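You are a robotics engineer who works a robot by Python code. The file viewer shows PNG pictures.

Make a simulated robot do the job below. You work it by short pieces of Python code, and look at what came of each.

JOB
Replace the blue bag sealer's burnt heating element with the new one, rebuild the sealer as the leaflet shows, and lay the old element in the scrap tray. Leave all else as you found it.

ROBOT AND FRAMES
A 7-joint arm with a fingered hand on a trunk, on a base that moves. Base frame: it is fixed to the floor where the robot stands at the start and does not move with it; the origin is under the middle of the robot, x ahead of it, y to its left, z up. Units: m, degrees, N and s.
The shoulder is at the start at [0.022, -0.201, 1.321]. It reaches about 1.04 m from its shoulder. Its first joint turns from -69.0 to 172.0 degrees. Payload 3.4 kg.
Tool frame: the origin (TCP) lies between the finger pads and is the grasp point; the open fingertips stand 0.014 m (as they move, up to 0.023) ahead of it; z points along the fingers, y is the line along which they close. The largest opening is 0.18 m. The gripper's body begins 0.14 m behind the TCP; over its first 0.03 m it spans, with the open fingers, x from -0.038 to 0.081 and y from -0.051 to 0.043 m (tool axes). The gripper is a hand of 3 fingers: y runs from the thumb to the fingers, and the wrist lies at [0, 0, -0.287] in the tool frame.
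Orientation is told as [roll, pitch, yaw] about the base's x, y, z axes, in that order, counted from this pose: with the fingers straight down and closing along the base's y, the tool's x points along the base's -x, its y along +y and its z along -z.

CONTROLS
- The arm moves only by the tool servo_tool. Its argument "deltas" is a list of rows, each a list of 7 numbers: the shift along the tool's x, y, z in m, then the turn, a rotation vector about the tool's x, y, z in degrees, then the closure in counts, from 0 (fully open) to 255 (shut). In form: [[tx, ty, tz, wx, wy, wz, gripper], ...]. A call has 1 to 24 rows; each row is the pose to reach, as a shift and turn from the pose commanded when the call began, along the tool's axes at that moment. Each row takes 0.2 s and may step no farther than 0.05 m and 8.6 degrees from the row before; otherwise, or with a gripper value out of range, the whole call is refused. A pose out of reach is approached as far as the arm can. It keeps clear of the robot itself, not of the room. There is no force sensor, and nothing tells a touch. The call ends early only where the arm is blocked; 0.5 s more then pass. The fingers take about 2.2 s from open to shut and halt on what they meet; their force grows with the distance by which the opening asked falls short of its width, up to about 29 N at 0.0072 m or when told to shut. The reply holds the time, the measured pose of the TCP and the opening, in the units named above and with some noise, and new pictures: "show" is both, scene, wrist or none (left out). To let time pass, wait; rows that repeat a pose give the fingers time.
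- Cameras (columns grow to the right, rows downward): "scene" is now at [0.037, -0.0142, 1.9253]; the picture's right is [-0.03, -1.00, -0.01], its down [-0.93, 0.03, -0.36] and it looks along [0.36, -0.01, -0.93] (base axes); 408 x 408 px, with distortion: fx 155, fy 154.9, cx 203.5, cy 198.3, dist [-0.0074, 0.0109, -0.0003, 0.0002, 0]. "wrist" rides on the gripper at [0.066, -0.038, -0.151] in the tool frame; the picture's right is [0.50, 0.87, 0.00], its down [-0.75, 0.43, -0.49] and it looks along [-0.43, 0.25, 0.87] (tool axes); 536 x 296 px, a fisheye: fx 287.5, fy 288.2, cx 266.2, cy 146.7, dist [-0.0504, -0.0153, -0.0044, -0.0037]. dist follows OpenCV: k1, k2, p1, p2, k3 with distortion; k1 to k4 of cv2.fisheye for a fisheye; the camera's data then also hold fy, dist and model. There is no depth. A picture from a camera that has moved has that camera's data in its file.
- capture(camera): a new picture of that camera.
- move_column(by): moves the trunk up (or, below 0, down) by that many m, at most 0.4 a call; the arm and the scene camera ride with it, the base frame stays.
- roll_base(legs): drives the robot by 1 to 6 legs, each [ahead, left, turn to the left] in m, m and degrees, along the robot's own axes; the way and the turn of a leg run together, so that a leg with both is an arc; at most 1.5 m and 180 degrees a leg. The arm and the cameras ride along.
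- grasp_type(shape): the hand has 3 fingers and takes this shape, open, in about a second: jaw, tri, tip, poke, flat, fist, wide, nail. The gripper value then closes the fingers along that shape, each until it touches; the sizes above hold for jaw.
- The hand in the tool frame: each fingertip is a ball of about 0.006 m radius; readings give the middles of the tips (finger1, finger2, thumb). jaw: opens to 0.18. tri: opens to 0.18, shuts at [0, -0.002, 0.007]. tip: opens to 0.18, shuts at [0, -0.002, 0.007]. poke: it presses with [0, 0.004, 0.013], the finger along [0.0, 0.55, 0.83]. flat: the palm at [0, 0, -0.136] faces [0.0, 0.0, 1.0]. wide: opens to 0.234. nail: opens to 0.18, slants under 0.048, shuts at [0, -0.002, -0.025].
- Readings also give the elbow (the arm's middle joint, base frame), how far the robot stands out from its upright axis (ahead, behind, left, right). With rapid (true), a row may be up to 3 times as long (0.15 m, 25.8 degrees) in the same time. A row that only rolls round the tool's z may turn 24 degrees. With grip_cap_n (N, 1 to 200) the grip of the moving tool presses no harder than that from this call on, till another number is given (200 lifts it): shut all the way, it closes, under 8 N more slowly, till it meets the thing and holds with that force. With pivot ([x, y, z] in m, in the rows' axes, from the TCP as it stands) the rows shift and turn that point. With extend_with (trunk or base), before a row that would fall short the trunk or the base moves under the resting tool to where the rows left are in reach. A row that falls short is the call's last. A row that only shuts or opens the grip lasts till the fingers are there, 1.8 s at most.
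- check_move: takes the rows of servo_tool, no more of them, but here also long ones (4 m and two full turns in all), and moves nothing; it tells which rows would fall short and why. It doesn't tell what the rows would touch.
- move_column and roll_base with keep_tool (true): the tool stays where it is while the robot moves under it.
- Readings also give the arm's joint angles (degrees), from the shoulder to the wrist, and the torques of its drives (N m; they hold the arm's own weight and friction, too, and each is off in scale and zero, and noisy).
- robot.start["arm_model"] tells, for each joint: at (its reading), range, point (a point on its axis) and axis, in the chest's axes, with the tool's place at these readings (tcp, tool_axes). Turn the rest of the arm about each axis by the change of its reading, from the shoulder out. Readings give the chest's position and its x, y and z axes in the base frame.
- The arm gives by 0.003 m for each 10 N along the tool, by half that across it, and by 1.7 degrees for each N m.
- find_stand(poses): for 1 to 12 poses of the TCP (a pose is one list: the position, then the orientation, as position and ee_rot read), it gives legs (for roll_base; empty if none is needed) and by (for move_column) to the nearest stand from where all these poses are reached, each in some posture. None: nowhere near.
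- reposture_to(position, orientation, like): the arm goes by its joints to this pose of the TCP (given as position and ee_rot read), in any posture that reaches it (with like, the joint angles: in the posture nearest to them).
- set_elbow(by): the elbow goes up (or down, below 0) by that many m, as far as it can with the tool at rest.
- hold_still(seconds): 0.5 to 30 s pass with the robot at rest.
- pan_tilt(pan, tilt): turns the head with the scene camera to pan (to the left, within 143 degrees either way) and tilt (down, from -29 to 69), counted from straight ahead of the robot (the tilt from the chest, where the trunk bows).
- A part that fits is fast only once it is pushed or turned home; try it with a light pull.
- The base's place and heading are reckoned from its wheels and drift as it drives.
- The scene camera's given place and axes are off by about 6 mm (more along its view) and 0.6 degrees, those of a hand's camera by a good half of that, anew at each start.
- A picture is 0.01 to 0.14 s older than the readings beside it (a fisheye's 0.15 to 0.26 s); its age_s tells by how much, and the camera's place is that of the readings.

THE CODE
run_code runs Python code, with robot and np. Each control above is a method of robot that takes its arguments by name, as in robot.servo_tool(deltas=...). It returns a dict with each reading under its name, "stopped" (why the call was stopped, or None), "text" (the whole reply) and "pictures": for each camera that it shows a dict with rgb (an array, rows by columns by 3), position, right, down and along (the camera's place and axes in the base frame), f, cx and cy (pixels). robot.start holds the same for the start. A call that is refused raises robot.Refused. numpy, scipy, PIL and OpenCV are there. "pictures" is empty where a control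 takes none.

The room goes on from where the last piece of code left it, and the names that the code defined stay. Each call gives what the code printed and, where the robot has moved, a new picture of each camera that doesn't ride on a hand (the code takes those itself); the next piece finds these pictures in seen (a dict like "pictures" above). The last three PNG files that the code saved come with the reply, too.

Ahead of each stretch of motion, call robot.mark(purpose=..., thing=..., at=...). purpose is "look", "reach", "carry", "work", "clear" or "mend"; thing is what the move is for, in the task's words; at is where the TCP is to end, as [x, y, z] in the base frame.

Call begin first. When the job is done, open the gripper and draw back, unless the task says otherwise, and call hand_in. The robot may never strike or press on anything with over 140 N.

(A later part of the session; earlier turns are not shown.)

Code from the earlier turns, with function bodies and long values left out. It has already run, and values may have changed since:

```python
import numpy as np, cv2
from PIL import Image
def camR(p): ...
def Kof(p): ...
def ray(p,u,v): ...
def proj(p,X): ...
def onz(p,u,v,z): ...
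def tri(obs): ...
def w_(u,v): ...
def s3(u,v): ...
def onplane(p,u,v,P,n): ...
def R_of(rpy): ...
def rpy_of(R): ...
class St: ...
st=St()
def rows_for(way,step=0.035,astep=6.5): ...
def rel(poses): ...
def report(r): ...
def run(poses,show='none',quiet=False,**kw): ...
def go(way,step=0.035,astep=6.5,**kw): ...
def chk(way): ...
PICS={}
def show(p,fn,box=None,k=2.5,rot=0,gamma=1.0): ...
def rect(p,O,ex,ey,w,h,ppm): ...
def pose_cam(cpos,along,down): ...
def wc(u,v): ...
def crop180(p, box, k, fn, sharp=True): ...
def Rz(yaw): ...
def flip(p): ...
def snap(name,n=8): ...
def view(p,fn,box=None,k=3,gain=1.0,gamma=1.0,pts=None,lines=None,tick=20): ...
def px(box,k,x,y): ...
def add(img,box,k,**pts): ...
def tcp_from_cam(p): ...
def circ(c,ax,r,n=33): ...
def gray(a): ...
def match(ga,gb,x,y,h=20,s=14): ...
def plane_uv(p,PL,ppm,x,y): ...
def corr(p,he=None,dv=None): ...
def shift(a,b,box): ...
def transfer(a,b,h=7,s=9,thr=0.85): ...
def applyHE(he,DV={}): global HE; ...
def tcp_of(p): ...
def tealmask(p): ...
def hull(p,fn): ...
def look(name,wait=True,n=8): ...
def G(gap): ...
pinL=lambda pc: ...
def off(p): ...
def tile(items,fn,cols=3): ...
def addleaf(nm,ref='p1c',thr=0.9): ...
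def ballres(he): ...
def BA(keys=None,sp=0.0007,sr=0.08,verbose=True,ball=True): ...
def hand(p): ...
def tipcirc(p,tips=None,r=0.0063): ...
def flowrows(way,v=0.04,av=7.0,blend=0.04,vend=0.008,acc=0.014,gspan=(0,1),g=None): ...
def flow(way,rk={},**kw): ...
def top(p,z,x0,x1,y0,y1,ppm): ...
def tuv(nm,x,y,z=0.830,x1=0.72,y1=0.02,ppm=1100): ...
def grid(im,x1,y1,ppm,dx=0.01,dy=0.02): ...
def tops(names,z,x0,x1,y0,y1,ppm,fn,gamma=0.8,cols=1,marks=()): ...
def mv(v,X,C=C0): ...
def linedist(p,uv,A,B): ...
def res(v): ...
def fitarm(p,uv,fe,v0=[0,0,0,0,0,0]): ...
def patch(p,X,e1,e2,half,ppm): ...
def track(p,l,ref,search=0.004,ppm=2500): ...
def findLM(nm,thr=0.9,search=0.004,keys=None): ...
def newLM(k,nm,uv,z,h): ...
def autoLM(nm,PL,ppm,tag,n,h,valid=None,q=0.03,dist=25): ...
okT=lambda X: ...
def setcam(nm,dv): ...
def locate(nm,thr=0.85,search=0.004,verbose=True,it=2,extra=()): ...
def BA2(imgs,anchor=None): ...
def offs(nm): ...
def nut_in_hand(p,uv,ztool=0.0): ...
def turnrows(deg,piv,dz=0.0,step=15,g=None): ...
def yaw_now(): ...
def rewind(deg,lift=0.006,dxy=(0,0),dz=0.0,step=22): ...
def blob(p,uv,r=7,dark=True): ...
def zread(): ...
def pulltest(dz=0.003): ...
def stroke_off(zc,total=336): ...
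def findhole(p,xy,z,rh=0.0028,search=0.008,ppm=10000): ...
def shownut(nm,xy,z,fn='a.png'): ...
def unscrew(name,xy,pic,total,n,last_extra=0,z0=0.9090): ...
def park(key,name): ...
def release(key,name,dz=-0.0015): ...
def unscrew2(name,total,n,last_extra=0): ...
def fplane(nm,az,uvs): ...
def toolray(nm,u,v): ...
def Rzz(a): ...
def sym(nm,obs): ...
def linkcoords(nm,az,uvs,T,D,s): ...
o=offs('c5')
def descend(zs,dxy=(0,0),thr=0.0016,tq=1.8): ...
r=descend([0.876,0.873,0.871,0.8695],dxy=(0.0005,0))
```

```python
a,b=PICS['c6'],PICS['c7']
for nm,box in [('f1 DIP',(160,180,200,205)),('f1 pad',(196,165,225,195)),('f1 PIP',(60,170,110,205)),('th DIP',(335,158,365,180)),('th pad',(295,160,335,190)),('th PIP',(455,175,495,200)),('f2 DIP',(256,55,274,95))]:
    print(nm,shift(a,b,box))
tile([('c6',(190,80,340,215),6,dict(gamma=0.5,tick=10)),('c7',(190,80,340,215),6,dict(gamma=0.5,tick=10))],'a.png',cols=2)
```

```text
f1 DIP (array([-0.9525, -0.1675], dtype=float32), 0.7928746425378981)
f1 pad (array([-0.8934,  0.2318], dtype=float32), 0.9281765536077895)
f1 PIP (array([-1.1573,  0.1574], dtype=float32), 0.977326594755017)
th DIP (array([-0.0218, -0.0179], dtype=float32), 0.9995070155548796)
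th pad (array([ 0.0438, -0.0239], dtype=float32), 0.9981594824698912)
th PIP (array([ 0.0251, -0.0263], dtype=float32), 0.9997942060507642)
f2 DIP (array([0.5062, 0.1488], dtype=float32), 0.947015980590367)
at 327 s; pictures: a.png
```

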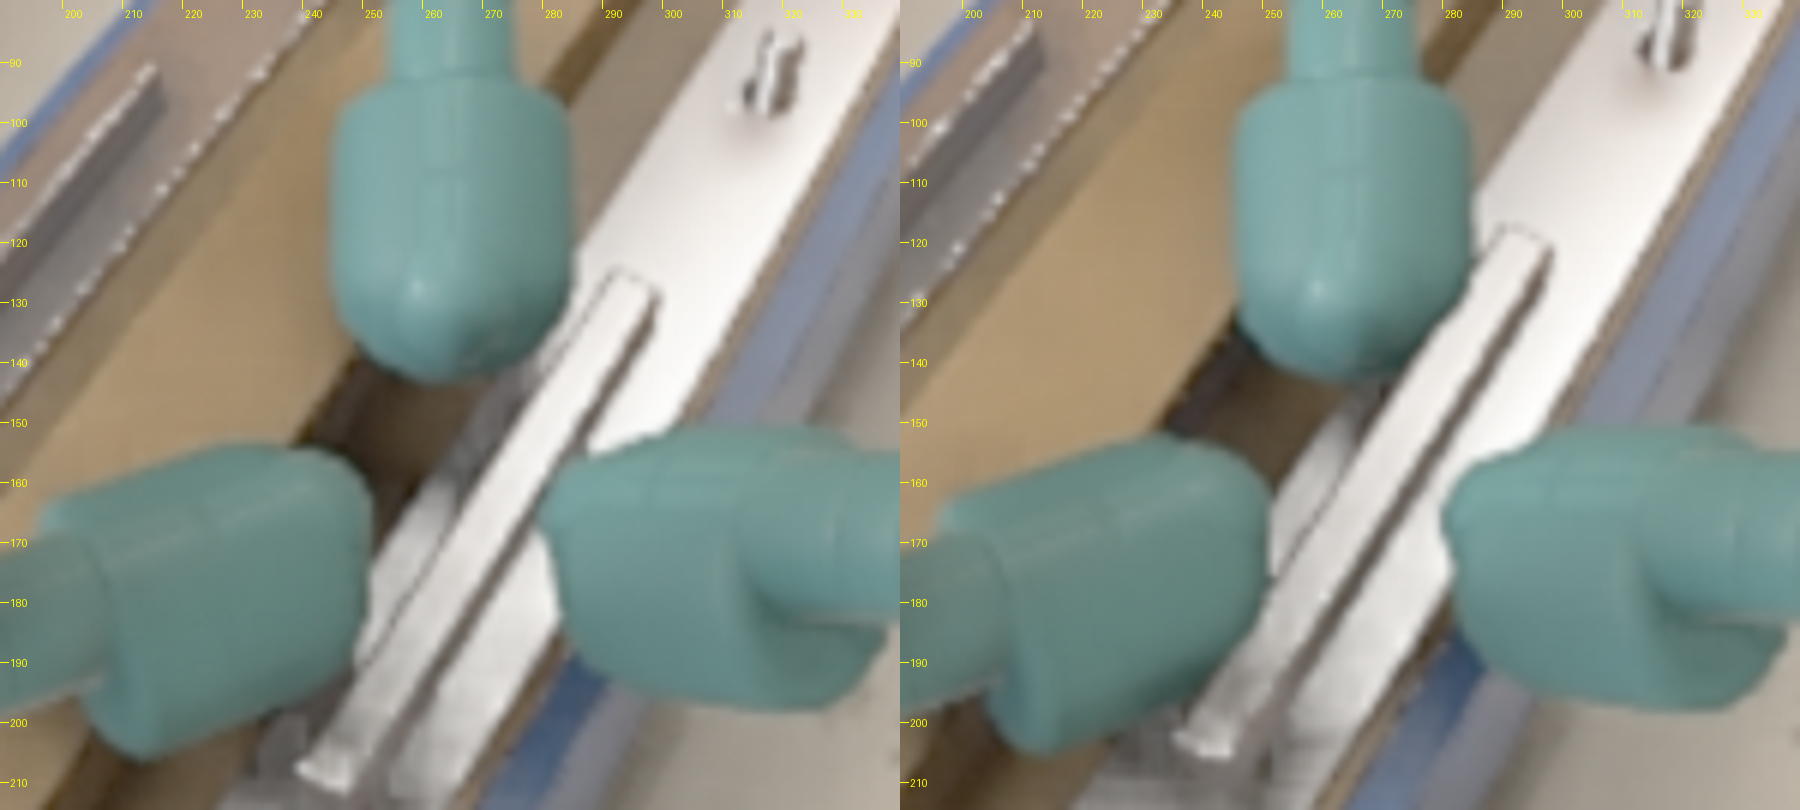

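```python
r=run([(np.array([st.p[0]-0.0005,st.p[1],0.871]),st.R,255.0)],grip_cap_n=5)
print(r['joint torques'],r['fingertips'])
r=run([(st.p,st.R,255.0)]*2);print(r['joint torques'],r['fingertips'])
p=look('c8');locate('c8');print(st.last['joint torques'])
view('c8','a.png',(130,30,400,296),k=4.5,gamma=0.7,lines=tipcirc(PICS['c8']))
```

```text
t 327.4 pos [0.5747, -0.3329, 0.8753] rot [0.1, -0.2, 88.9] gap 0.008 stopped None | err mm [1.4 1.4 4.3] elbow [0.2711, -0.4988, 1.2951] q [86.8, 54.4, -108.2, 98.8, 84.1, -69.5, -133.1]
[17.17, 0.36, 7.24, -1.01, -0.65, -0.23, 0.04] [[0.0077, 0.0037, -0.0254], [-0.0072, 0.004, -0.0254], [0.0008, -0.0112, -0.024]]
t 328.1 pos [0.5751, -0.3321, 0.875] rot [0.1, -0.2, 88.9] gap 0.0074 stopped None | err mm [1.8 2.2 4. ] elbow [0.2711, -0.4988, 1.2951] q [86.7, 54.4, -108.2, 98.8, 84.2, -69.5, -133.1]
[17.69, 1.72, 7.77, -1.5, -0.71, -0.39, -0.02] [[0.0059, 0.0035, -0.0264], [-0.005, 0.0035, -0.0268], [-0.0001, -0.0111, -0.0245]]
c8 tcp(cam) [ 0.5743 -0.3323  0.8739] [ 0.09 -0.19 88.89] cmd [ 0.5733 -0.3343  0.871 ] read [0.5751, -0.3321, 0.875] gap 0.0078 tips [[0.0059, 0.0035, -0.0264], [-0.005, 0.0035, -0.0268], [-0.0001, -0.0111, -0.0245]]
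  loc c8: n=8 med=0.14 dv [-0.8 -0.4  0.2] [-0.05 -0.07  0.01] sd [0.29 0.25 0.25] hand [ 0.5735 -0.3327  0.874 ] [ 0.02 -0.14 88.9 ]
[18.1, 1.97, 7.57, -1.18, -0.71, -0.37, -0.07]
at 329 s; pictures: scene, a.png
```

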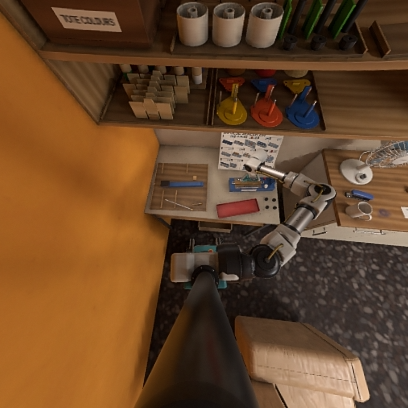

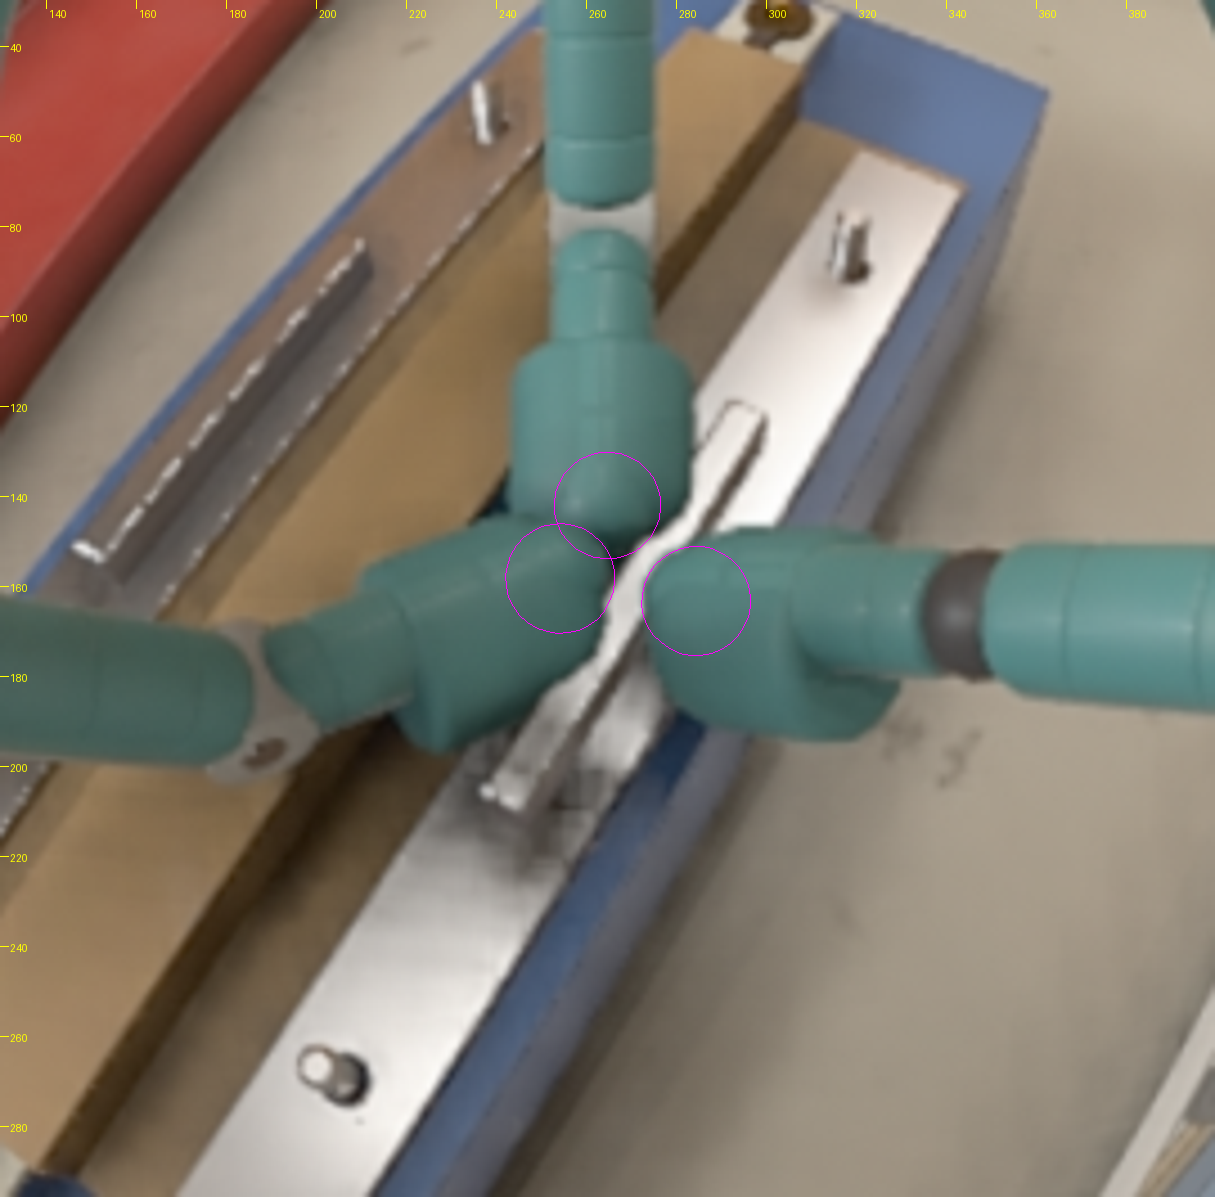

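```python
robot.mark(purpose='carry',thing='back clamp strip',at=[0.55,-0.07,0.82])
r=run([(np.array([st.p[0]+0.0005,st.p[1]+0.0008,z]),st.R,255.0) for z in(0.874,0.877,0.880)]);print(r['joint torques'],r['fingertips'])
p=look('c9');locate('c9');print(st.last['joint torques'])
tile([('c8',(130,30,400,296),3.3,dict(gamma=0.7)),('c9',(130,30,400,296),3.3,dict(gamma=0.7))],'a.png',cols=2)
```

```text
t 329.8 pos [0.5727, -0.333, 0.8812] rot [0.1, -0.1, 88.9] gap 0.0029 stopped None | err mm [-1.1  0.5  1.2] elbow [0.2663, -0.4949, 1.2956] q [87.2, 54.9, -107.8, 99.5, 84.3, -70.3, -132.9]
[20.67, 0.85, 9.94, -0.89, -0.79, -0.01, 0.01] [[0.0047, 0.003, -0.0257], [-0.0036, 0.0014, -0.025], [0.0, -0.0083, -0.0261]]
c9 tcp(cam) [ 0.5735 -0.3345  0.8807] [ 0.03  0.06 89.02] cmd [ 0.5738 -0.3335  0.88  ] read [0.5729, -0.3329, 0.8814] gap 0.0001 tips [[0.0039, 0.0014, -0.0244], [-0.003, 0.0014, -0.0245], [0.0001, -0.0051, -0.0256]]
  loc c9: n=10 med=0.12 dv [-0.8  0.7  0.1] [-0.04 -0.06 -0.06] sd [0.26 0.21 0.23] hand [ 0.5726 -0.3339  0.8809] [-0.03  0.1  88.96]
[19.68, 0.38, 9.47, -1.3, -0.87, -0.01, 0.0]
at 330 s; pictures: scene, a.png
```

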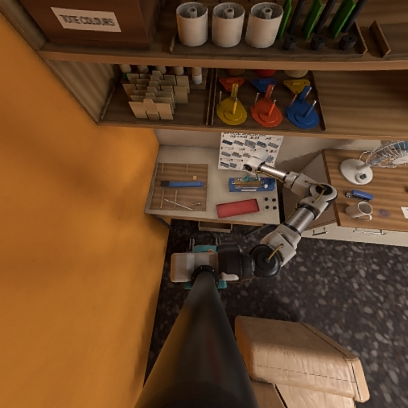

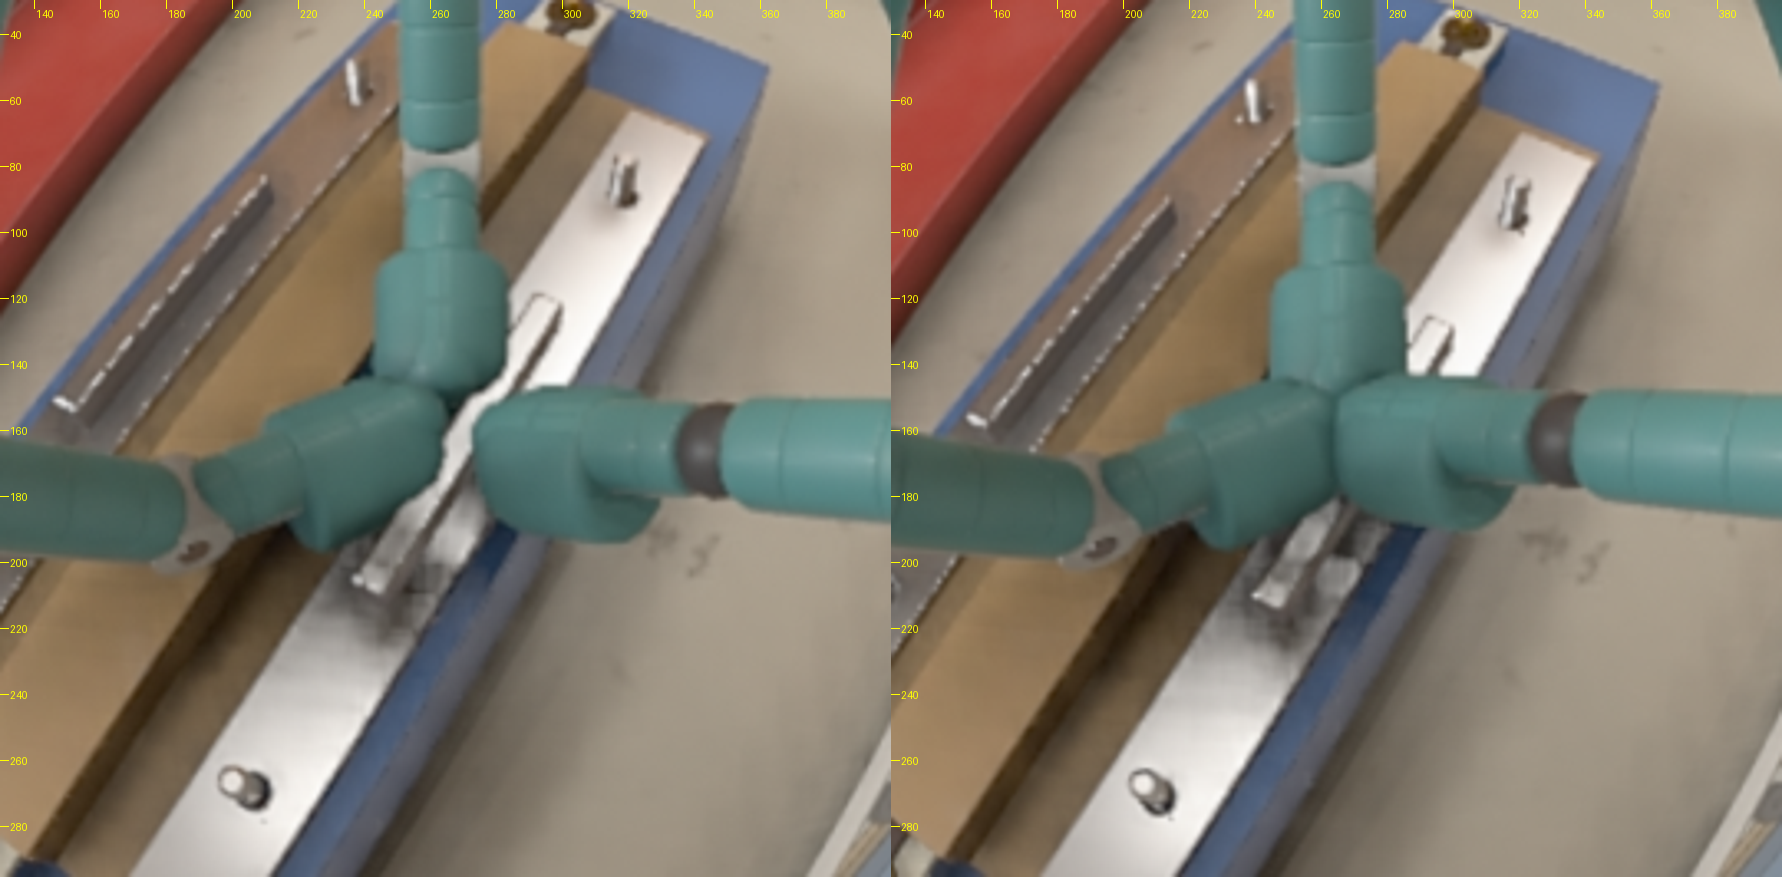

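```python
def sym2(nm,uv1,uv2):
    A=np.zeros((3,3));b=np.zeros(3);L=[]
    for S,(u,v) in((np.eye(3),uv1),(np.diag([-1.,1,1]),uv2)):
        o,d=toolray(nm,u,v);o=S@o;d=S@d;d/=np.linalg.norm(d);M=np.eye(3)-np.outer(d,d);A+=M;b+=M@o;L.append((M,o))
    X=np.linalg.solve(A,b);return np.round(X*1e3,1),[round(np.linalg.norm(M@(X-o))*1e3,1) for M,o in L]
print('nail DIP f',sym2('c5',(162,193),(265,59)),'tip',sym2('c5',(228,173),(266,121)))
print('jaw DIP f',sym2('c2',(201,195),(265,98)),'tip',sym2('c2',(243,192),(266,155)))
robot.mark(purpose='mend',thing='back clamp strip',at=[0.572,-0.3345,0.903])
r=flow([([0.568,-0.334,0.94],None)],v=0.03,vend=0.01,g=G(0.04),rk=dict(quiet=True))
r=robot.grasp_type(shape='jaw');st.last=r;st.g=0.0
r=go([(None,None,G(0.018))],quiet=True)
r=flow([(np.array([0.5732,-0.3343,0.915]),Rz(89.1)),(np.array([0.5732,-0.3343,0.9045]),Rz(89.1))],v=0.014,vend=0.002,acc=0.006)
print(r['joint torques'],r['fingertips'])
r=descend([0.9025,0.9010])
p=look('c10');locate('c10');print(st.last['joint torques'])
view('c10','a.png',(130,30,400,296),k=4.5,gamma=0.7,lines=tipcirc(PICS['c10']))
```

```text
nail DIP f (array([ 48.5,  27.7, -39.9]), [np.float64(0.4), np.float64(0.4)]) tip (array([ 19. ,  11.1, -23.9]), [np.float64(0.5), np.float64(0.5)])
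jaw DIP f (array([ 35.5,  19.8, -20.4]), [np.float64(1.2), np.float64(1.2)]) tip (array([14.8,  8.6,  8.5]), [np.float64(0.2), np.float64(0.2)])
t 336.8 pos [0.5718, -0.3332, 0.9053] rot [0.1, -0.1, 88.9] gap 0.018 stopped None | err mm [-1.4  1.1  0.8] elbow [0.2629, -0.5023, 1.3048] q [89.9, 55.9, -107.4, 101.2, 85.8, -72.7, -132.9]
[19.21, 0.38, 9.42, -1.38, -0.81, -0.14, -0.05] [[0.0128, 0.0074, 0.0071], [-0.0132, 0.0077, 0.0061], [-0.0001, -0.0149, 0.0063]]
  cmd z 0.9025 read 0.9018 err -0.7 tq [18.22, -0.11, 8.95, -1.25] tips z [0.0071, 0.0061, 0.0063]
  cmd z 0.9010 read 0.9016 err 0.6 tq [17.68, -0.13, 8.69, -1.14] tips z [0.007, 0.0061, 0.0063]
c10 tcp(cam) [ 0.5733 -0.3351  0.9026] [-0.1   0.05 88.92] cmd [ 0.5732 -0.3343  0.901 ] read [0.574, -0.3342, 0.9017] gap 0.0173 tips [[0.0128, 0.0081, 0.007], [-0.0124, 0.0073, 0.0069], [-0.0001, -0.0149, 0.0063]]
  loc c10: n=10 med=0.06 dv [-0.8  0.2  0.2] [-0.03 -0.01  0.05] sd [0.3  0.27 0.25] hand [ 0.5725 -0.335   0.9028] [-0.11  0.08 88.97]
[17.97, 0.38, 8.25, -0.55, -0.41, -0.04, 0.0]
at 338 s; pictures: scene, a.png
```

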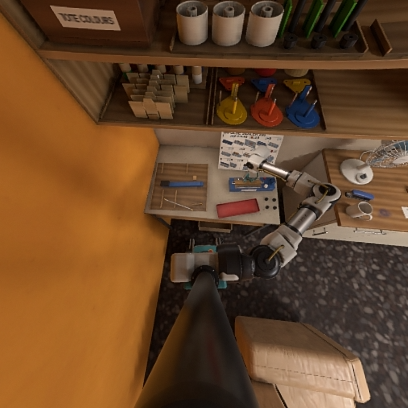

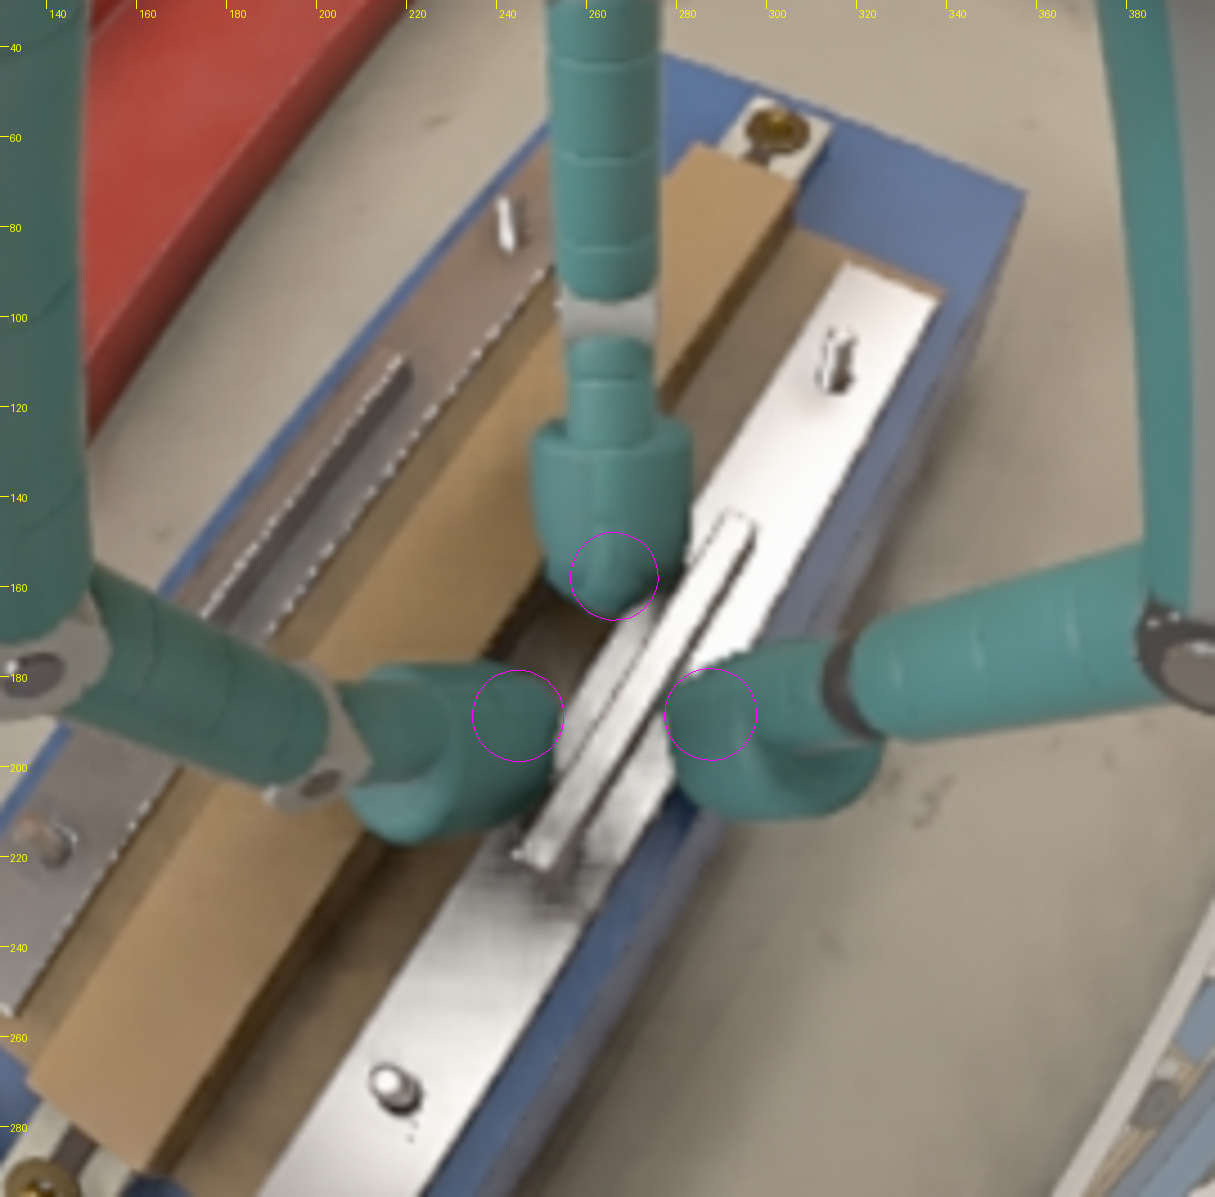

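```python
robot.mark(purpose='reach',thing='back clamp strip',at=[0.571,-0.3345,0.903])
r=run([(st.p+[-0.0012,0,-0.0004],st.R,255.0)],grip_cap_n=4)
print(r['joint torques'],r['fingertips'])
r=run([(st.p,st.R,255.0)]*2);print(r['joint torques'],r['fingertips'])
p=look('c11');locate('c11');print(st.last['joint torques'])
view('c11','a.png',(130,30,400,296),k=4.5,gamma=0.7,lines=tipcirc(PICS['c11']))
```

```text
t 339.0 pos [0.571, -0.3324, 0.9027] rot [0.0, -0.1, 88.9] gap 0.0131 stopped None | err mm [-1.   1.9  2.1] elbow [0.2597, -0.5031, 1.3038] q [89.5, 56.0, -107.3, 101.4, 85.4, -72.4, -132.7]
[17.04, 0.59, 8.03, -1.17, -0.5, -0.16, -0.02] [[0.0115, 0.0064, 0.0069], [-0.0091, 0.0063, 0.0081], [-0.0001, -0.0149, 0.0063]]
t 340.1 pos [0.5705, -0.3318, 0.9027] rot [0.0, -0.1, 88.9] gap 0.0121 stopped None | err mm [-1.5  2.5  2.1] elbow [0.2597, -0.5031, 1.3038] q [89.5, 56.0, -107.4, 101.4, 85.4, -72.4, -132.7]
[17.2, -0.16, 7.88, -1.36, -0.42, 0.02, -0.01] [[0.0061, 0.0049, 0.0062], [-0.0022, 0.0035, 0.0058], [-0.0001, -0.0149, 0.0063]]
c11 tcp(cam) [ 0.57   -0.3338  0.9032] [ 0.   -0.06 89.03] cmd [ 0.572  -0.3343  0.9006] read [0.5704, -0.3317, 0.9031] gap 0.0111 tips [[0.0061, 0.0049, 0.0062], [-0.0022, 0.0035, 0.0058], [-0.0001, -0.0149, 0.0063]]
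  loc c11: n=14 med=0.21 dv [-0.1 -0.2 -1. ] [-0.1  -0.08 -0.04] sd [0.28 0.24 0.21] hand [ 0.5699 -0.334   0.9022] [-0.08  0.03 89.  ]
[17.94, 0.46, 8.11, -1.02, -0.54, 0.07, 0.05]
at 341 s; pictures: scene, a.png
```

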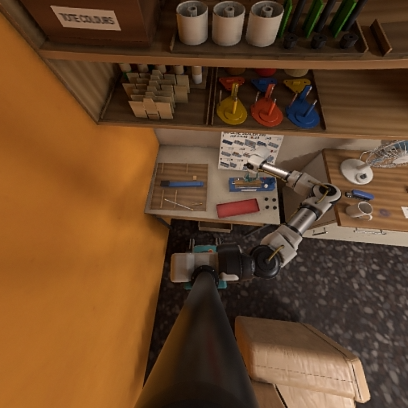

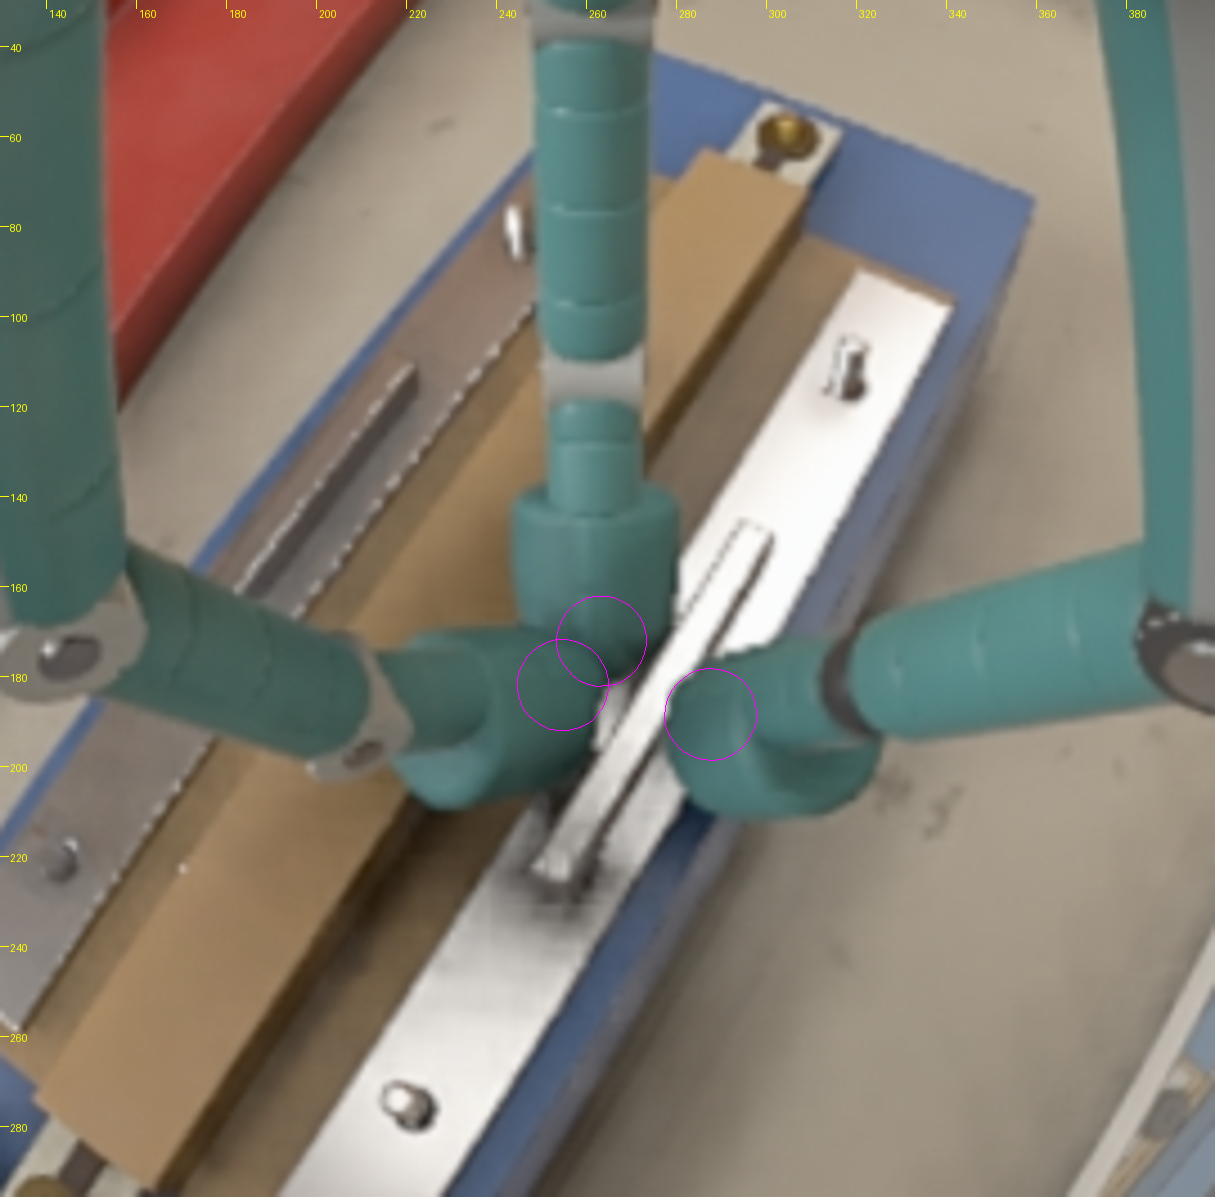

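```python
def tipmarks(nm,r=0.0063):
    p=PICS[nm];P,R=hand(p);out=[]
    for f in p['read']['fingertips']:
        c=P+R@f;out.append((c[0],c[1],r));print('  tip',np.round(c,4))
    return out
tops(['c11'],0.897,0.55,0.60,-0.375,-0.295,14000,'a.png',gamma=0.7,marks=tipmarks('c11'))
tops(['c11'],0.890,0.55,0.60,-0.375,-0.295,14000,'b.png',gamma=0.7,marks=tipmarks('c11'))
```

```text
tip [ 0.5649 -0.34    0.896 ]
  tip [ 0.5665 -0.3317  0.8964]
  tip [ 0.5848 -0.3341  0.8959]
  tip [ 0.5649 -0.34    0.896 ]
  tip [ 0.5665 -0.3317  0.8964]
  tip [ 0.5848 -0.3341  0.8959]
at 341 s; pictures: a.png, b.png
```

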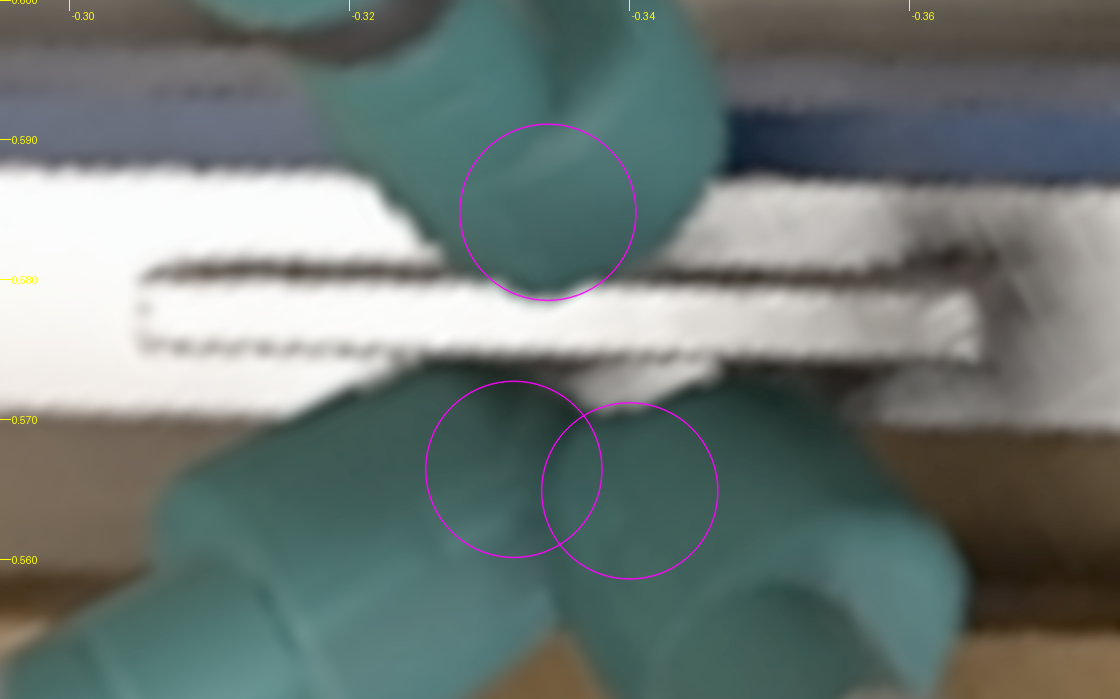

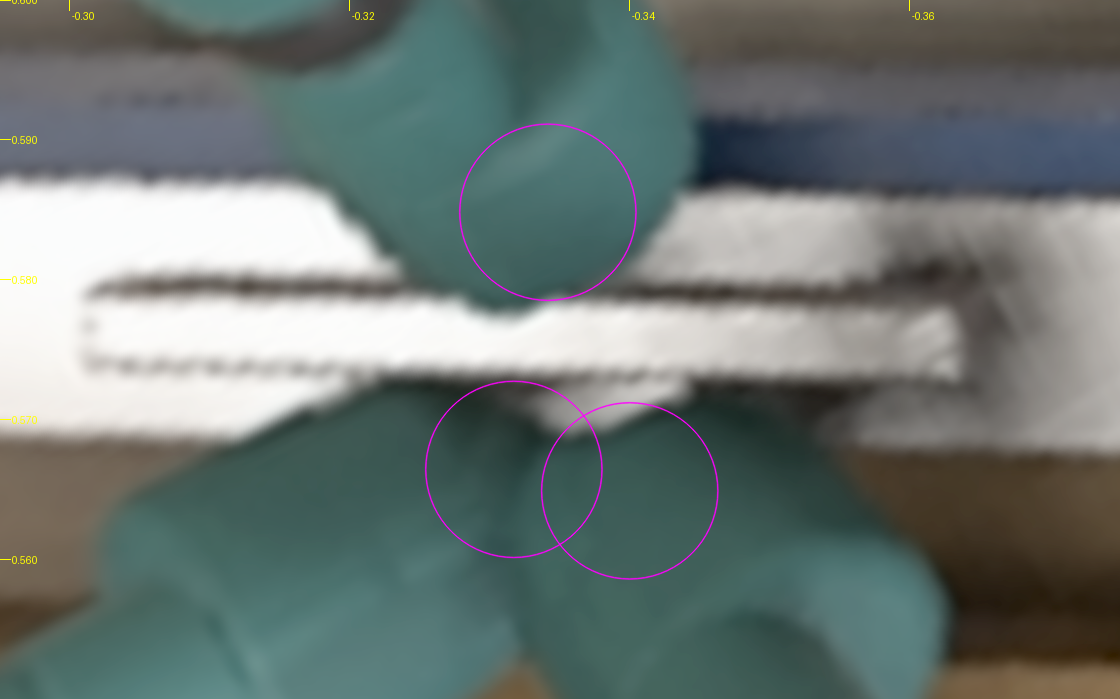

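```python
robot.mark(purpose='carry',thing='back clamp strip',at=[0.55,-0.07,0.848])
for z in (0.9022,0.9032):
    r=run([(np.array([0.5712,-0.3340,z]),st.R,255.0)]*2,quiet=True);print(z,r['position'],r['joint torques'][:4],r['fingertips'])
p=look('c12',wait=False);locate('c12')
tops(['c12'],0.897,0.55,0.60,-0.375,-0.295,14000,'a.png',gamma=0.7,marks=tipmarks('c12'))
```

```text
0.9022 [0.5695, -0.3328, 0.9034] [18.83, 0.43, 8.68, -0.61] [[0.0061, 0.0049, 0.0062], [-0.0023, 0.0038, 0.0072], [-0.0001, -0.0149, 0.0063]]
0.9032 [0.5696, -0.3332, 0.9054] [16.84, 0.65, 7.03, -0.46] [[0.0054, 0.004, 0.0061], [-0.0004, 0.0001, 0.0042], [-0.0008, -0.011, 0.0048]]
c12 tcp(cam) [ 0.5694 -0.3334  0.9061] [-0.04 -0.1  88.82] cmd [ 0.5712 -0.334   0.9032] read [0.5696, -0.3332, 0.9054] gap 0.0105 tips [[0.0054, 0.004, 0.0061], [-0.0004, 0.0001, 0.0042], [-0.0008, -0.011, 0.0048]]
  loc c12: n=13 med=0.16 dv [-0.3 -1.4 -2.3] [-0.07  0.01  0.09] sd [0.29 0.27 0.21] hand [ 0.5691 -0.3348  0.9038] [-0.03 -0.03 88.9 ]
  tip [ 0.565  -0.3401  0.8977]
  tip [ 0.569  -0.3344  0.8996]
  tip [ 0.5801 -0.3342  0.899 ]
at 343 s; pictures: scene, a.png
```

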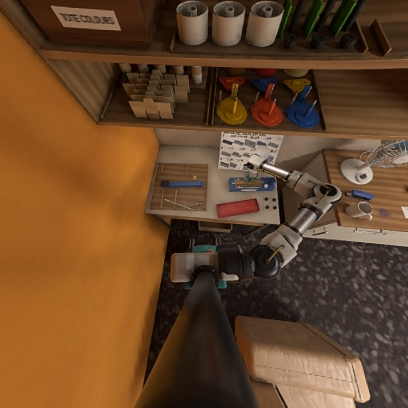

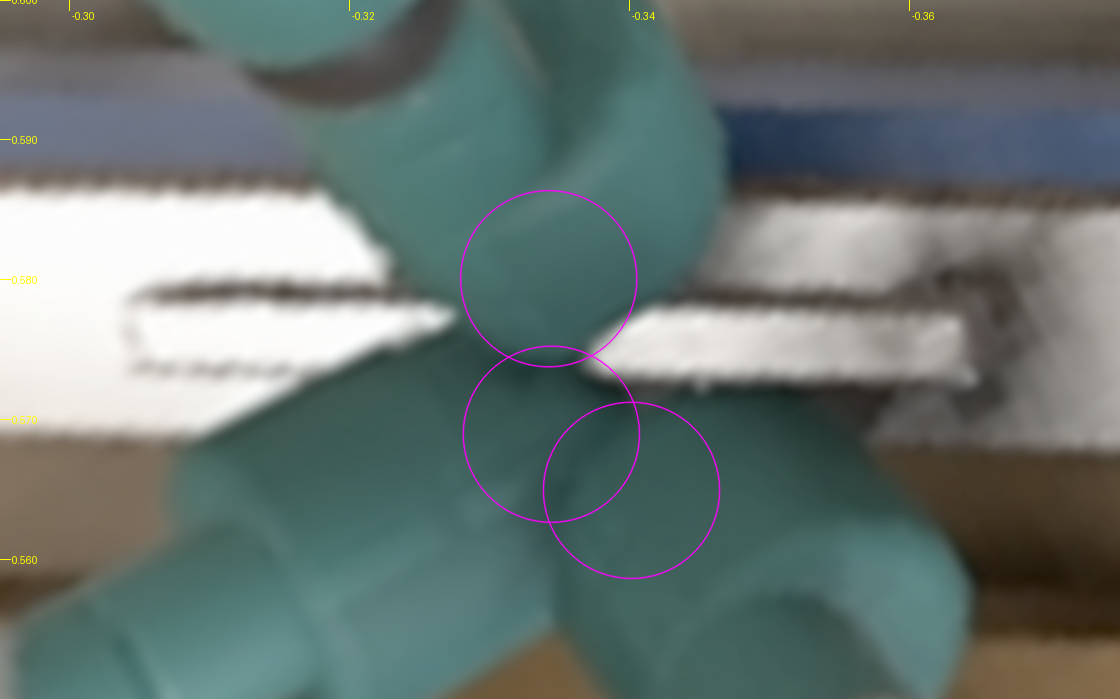

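```python
robot.mark(purpose='mend',thing='back clamp strip',at=[0.573,-0.3345,0.903])
r=run([(np.array([0.5732,-0.3343,0.9045]),st.R,G(0.0125))],quiet=True);print(r['position'],r['joint torques'][:4],r['fingertips'])
r=run([(np.array([0.5735,-0.3343,z]),st.R,st.g) for z in(0.9025,0.9005)]);print(r['joint torques'][:4],r['fingertips'])
p=look('c13');locate('c13');print(st.last['joint torques'])
tops(['c13'],0.897,0.55,0.60,-0.375,-0.295,14000,'a.png',gamma=0.7,marks=tipmarks('c13'))
```

```text
[0.5729, -0.3331, 0.9059] [18.61, 0.65, 8.56, -0.74] [[0.0099, 0.0062, 0.0071], [-0.0101, 0.0055, 0.0077], [0.0, -0.0128, 0.0071]]
t 345.0 pos [0.5714, -0.3319, 0.9029] rot [0.0, -0.1, 88.9] gap 0.0133 stopped None | err mm [-2.1  2.4  2.4] elbow [0.2631, -0.5016, 1.3052] q [89.4, 55.9, -107.1, 101.2, 85.5, -72.5, -132.8]
[17.02, 0.07, 7.5, -0.83] [[0.0062, 0.0031, 0.0052], [-0.0053, 0.0031, 0.0052], [0.0001, -0.0124, 0.0054]]
c13 tcp(cam) [ 0.5714 -0.3346  0.9029] [-0.09  0.06 88.96] cmd [ 0.5735 -0.3343  0.9005] read [0.5732, -0.3328, 0.9023] gap 0.0107 tips [[0.0074, 0.0053, 0.0056], [-0.0078, 0.0034, 0.0058], [0.0, -0.0135, 0.0081]]
  loc c13: n=11 med=0.12 dv [-0.5  0.6  0.3] [-0.02 -0.02 -0.03] sd [0.28 0.24 0.22] hand [ 0.571  -0.334   0.9032] [-0.11  0.08 88.93]
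[16.75, 0.58, 7.25, -0.94, -0.14, -0.31, 0.0]
  tip [ 0.5655 -0.3413  0.8976]
  tip [ 0.5677 -0.3261  0.8973]
  tip [ 0.5845 -0.3342  0.8951]
at 346 s; pictures: scene, a.png
```

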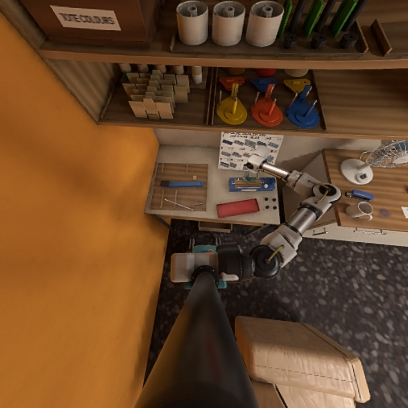

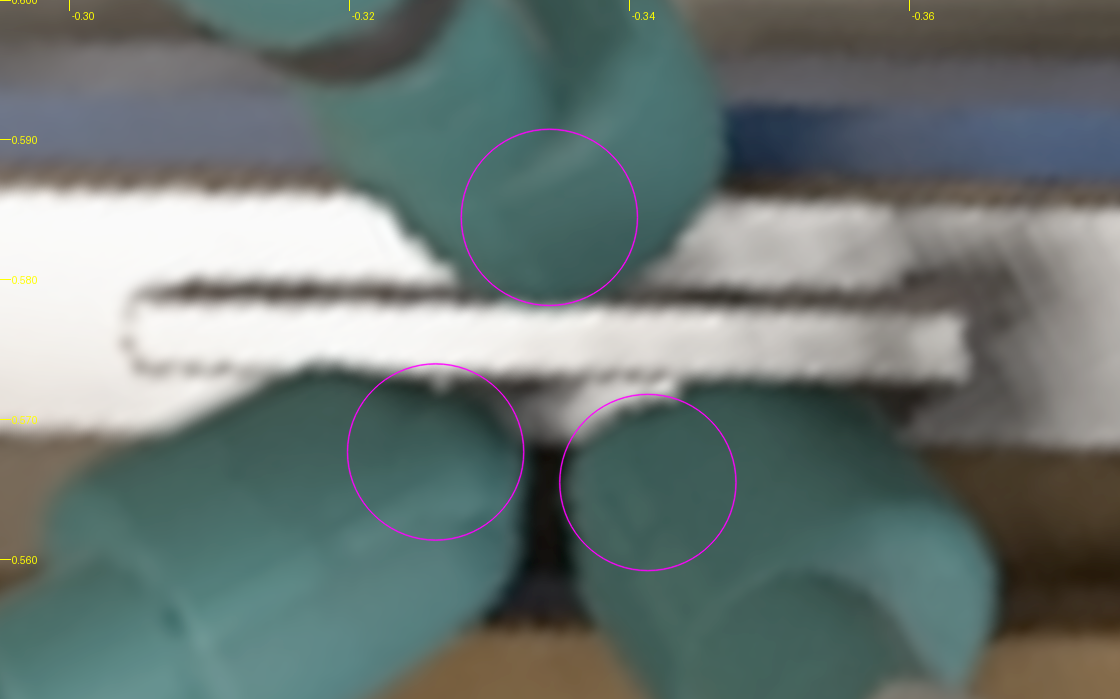

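```python
from scipy.optimize import minimize
from scipy.spatial import ConvexHull
def tealmask(nm,K=4):
    a=cv2.resize(PICS[nm]['rgb'].astype(np.float32),None,fx=K,fy=K,interpolation=cv2.INTER_CUBIC)
    r,g,b=a[...,0],a[...,1],a[...,2];s=(g-r)/(g+r+8)
    return ((s>0.085)&(g>b*0.88)).astype(np.uint8)
ims=[]
for nm,box in [('c5',(170,70,370,225)),('c6',(170,70,370,225)),('c1',(170,100,370,255)),('n29',(170,100,370,255))]:
    m=tealmask(nm)[box[1]*4:box[3]*4,box[0]*4:box[2]*4];a=cv2.resize(PICS[nm]['rgb'].astype(np.float32),None,fx=4,fy=4,interpolation=cv2.INTER_CUBIC)[box[1]*4:box[3]*4,box[0]*4:box[2]*4]
    a=(255*(np.clip(a,0,255)/255)**0.7).astype(np.uint8).copy();cs,_=cv2.findContours(m,cv2.RETR_LIST,cv2.CHAIN_APPROX_NONE);cv2.drawContours(a,cs,-1,(255,0,255),1);ims.append(a)
Image.fromarray(np.vstack([np.hstack(ims[:2]),np.hstack(ims[2:])])).save('a.png')
view('w0','b.png',k=2.5,gamma=0.7)
```

```text
at 346 s; pictures: a.png, b.png
```

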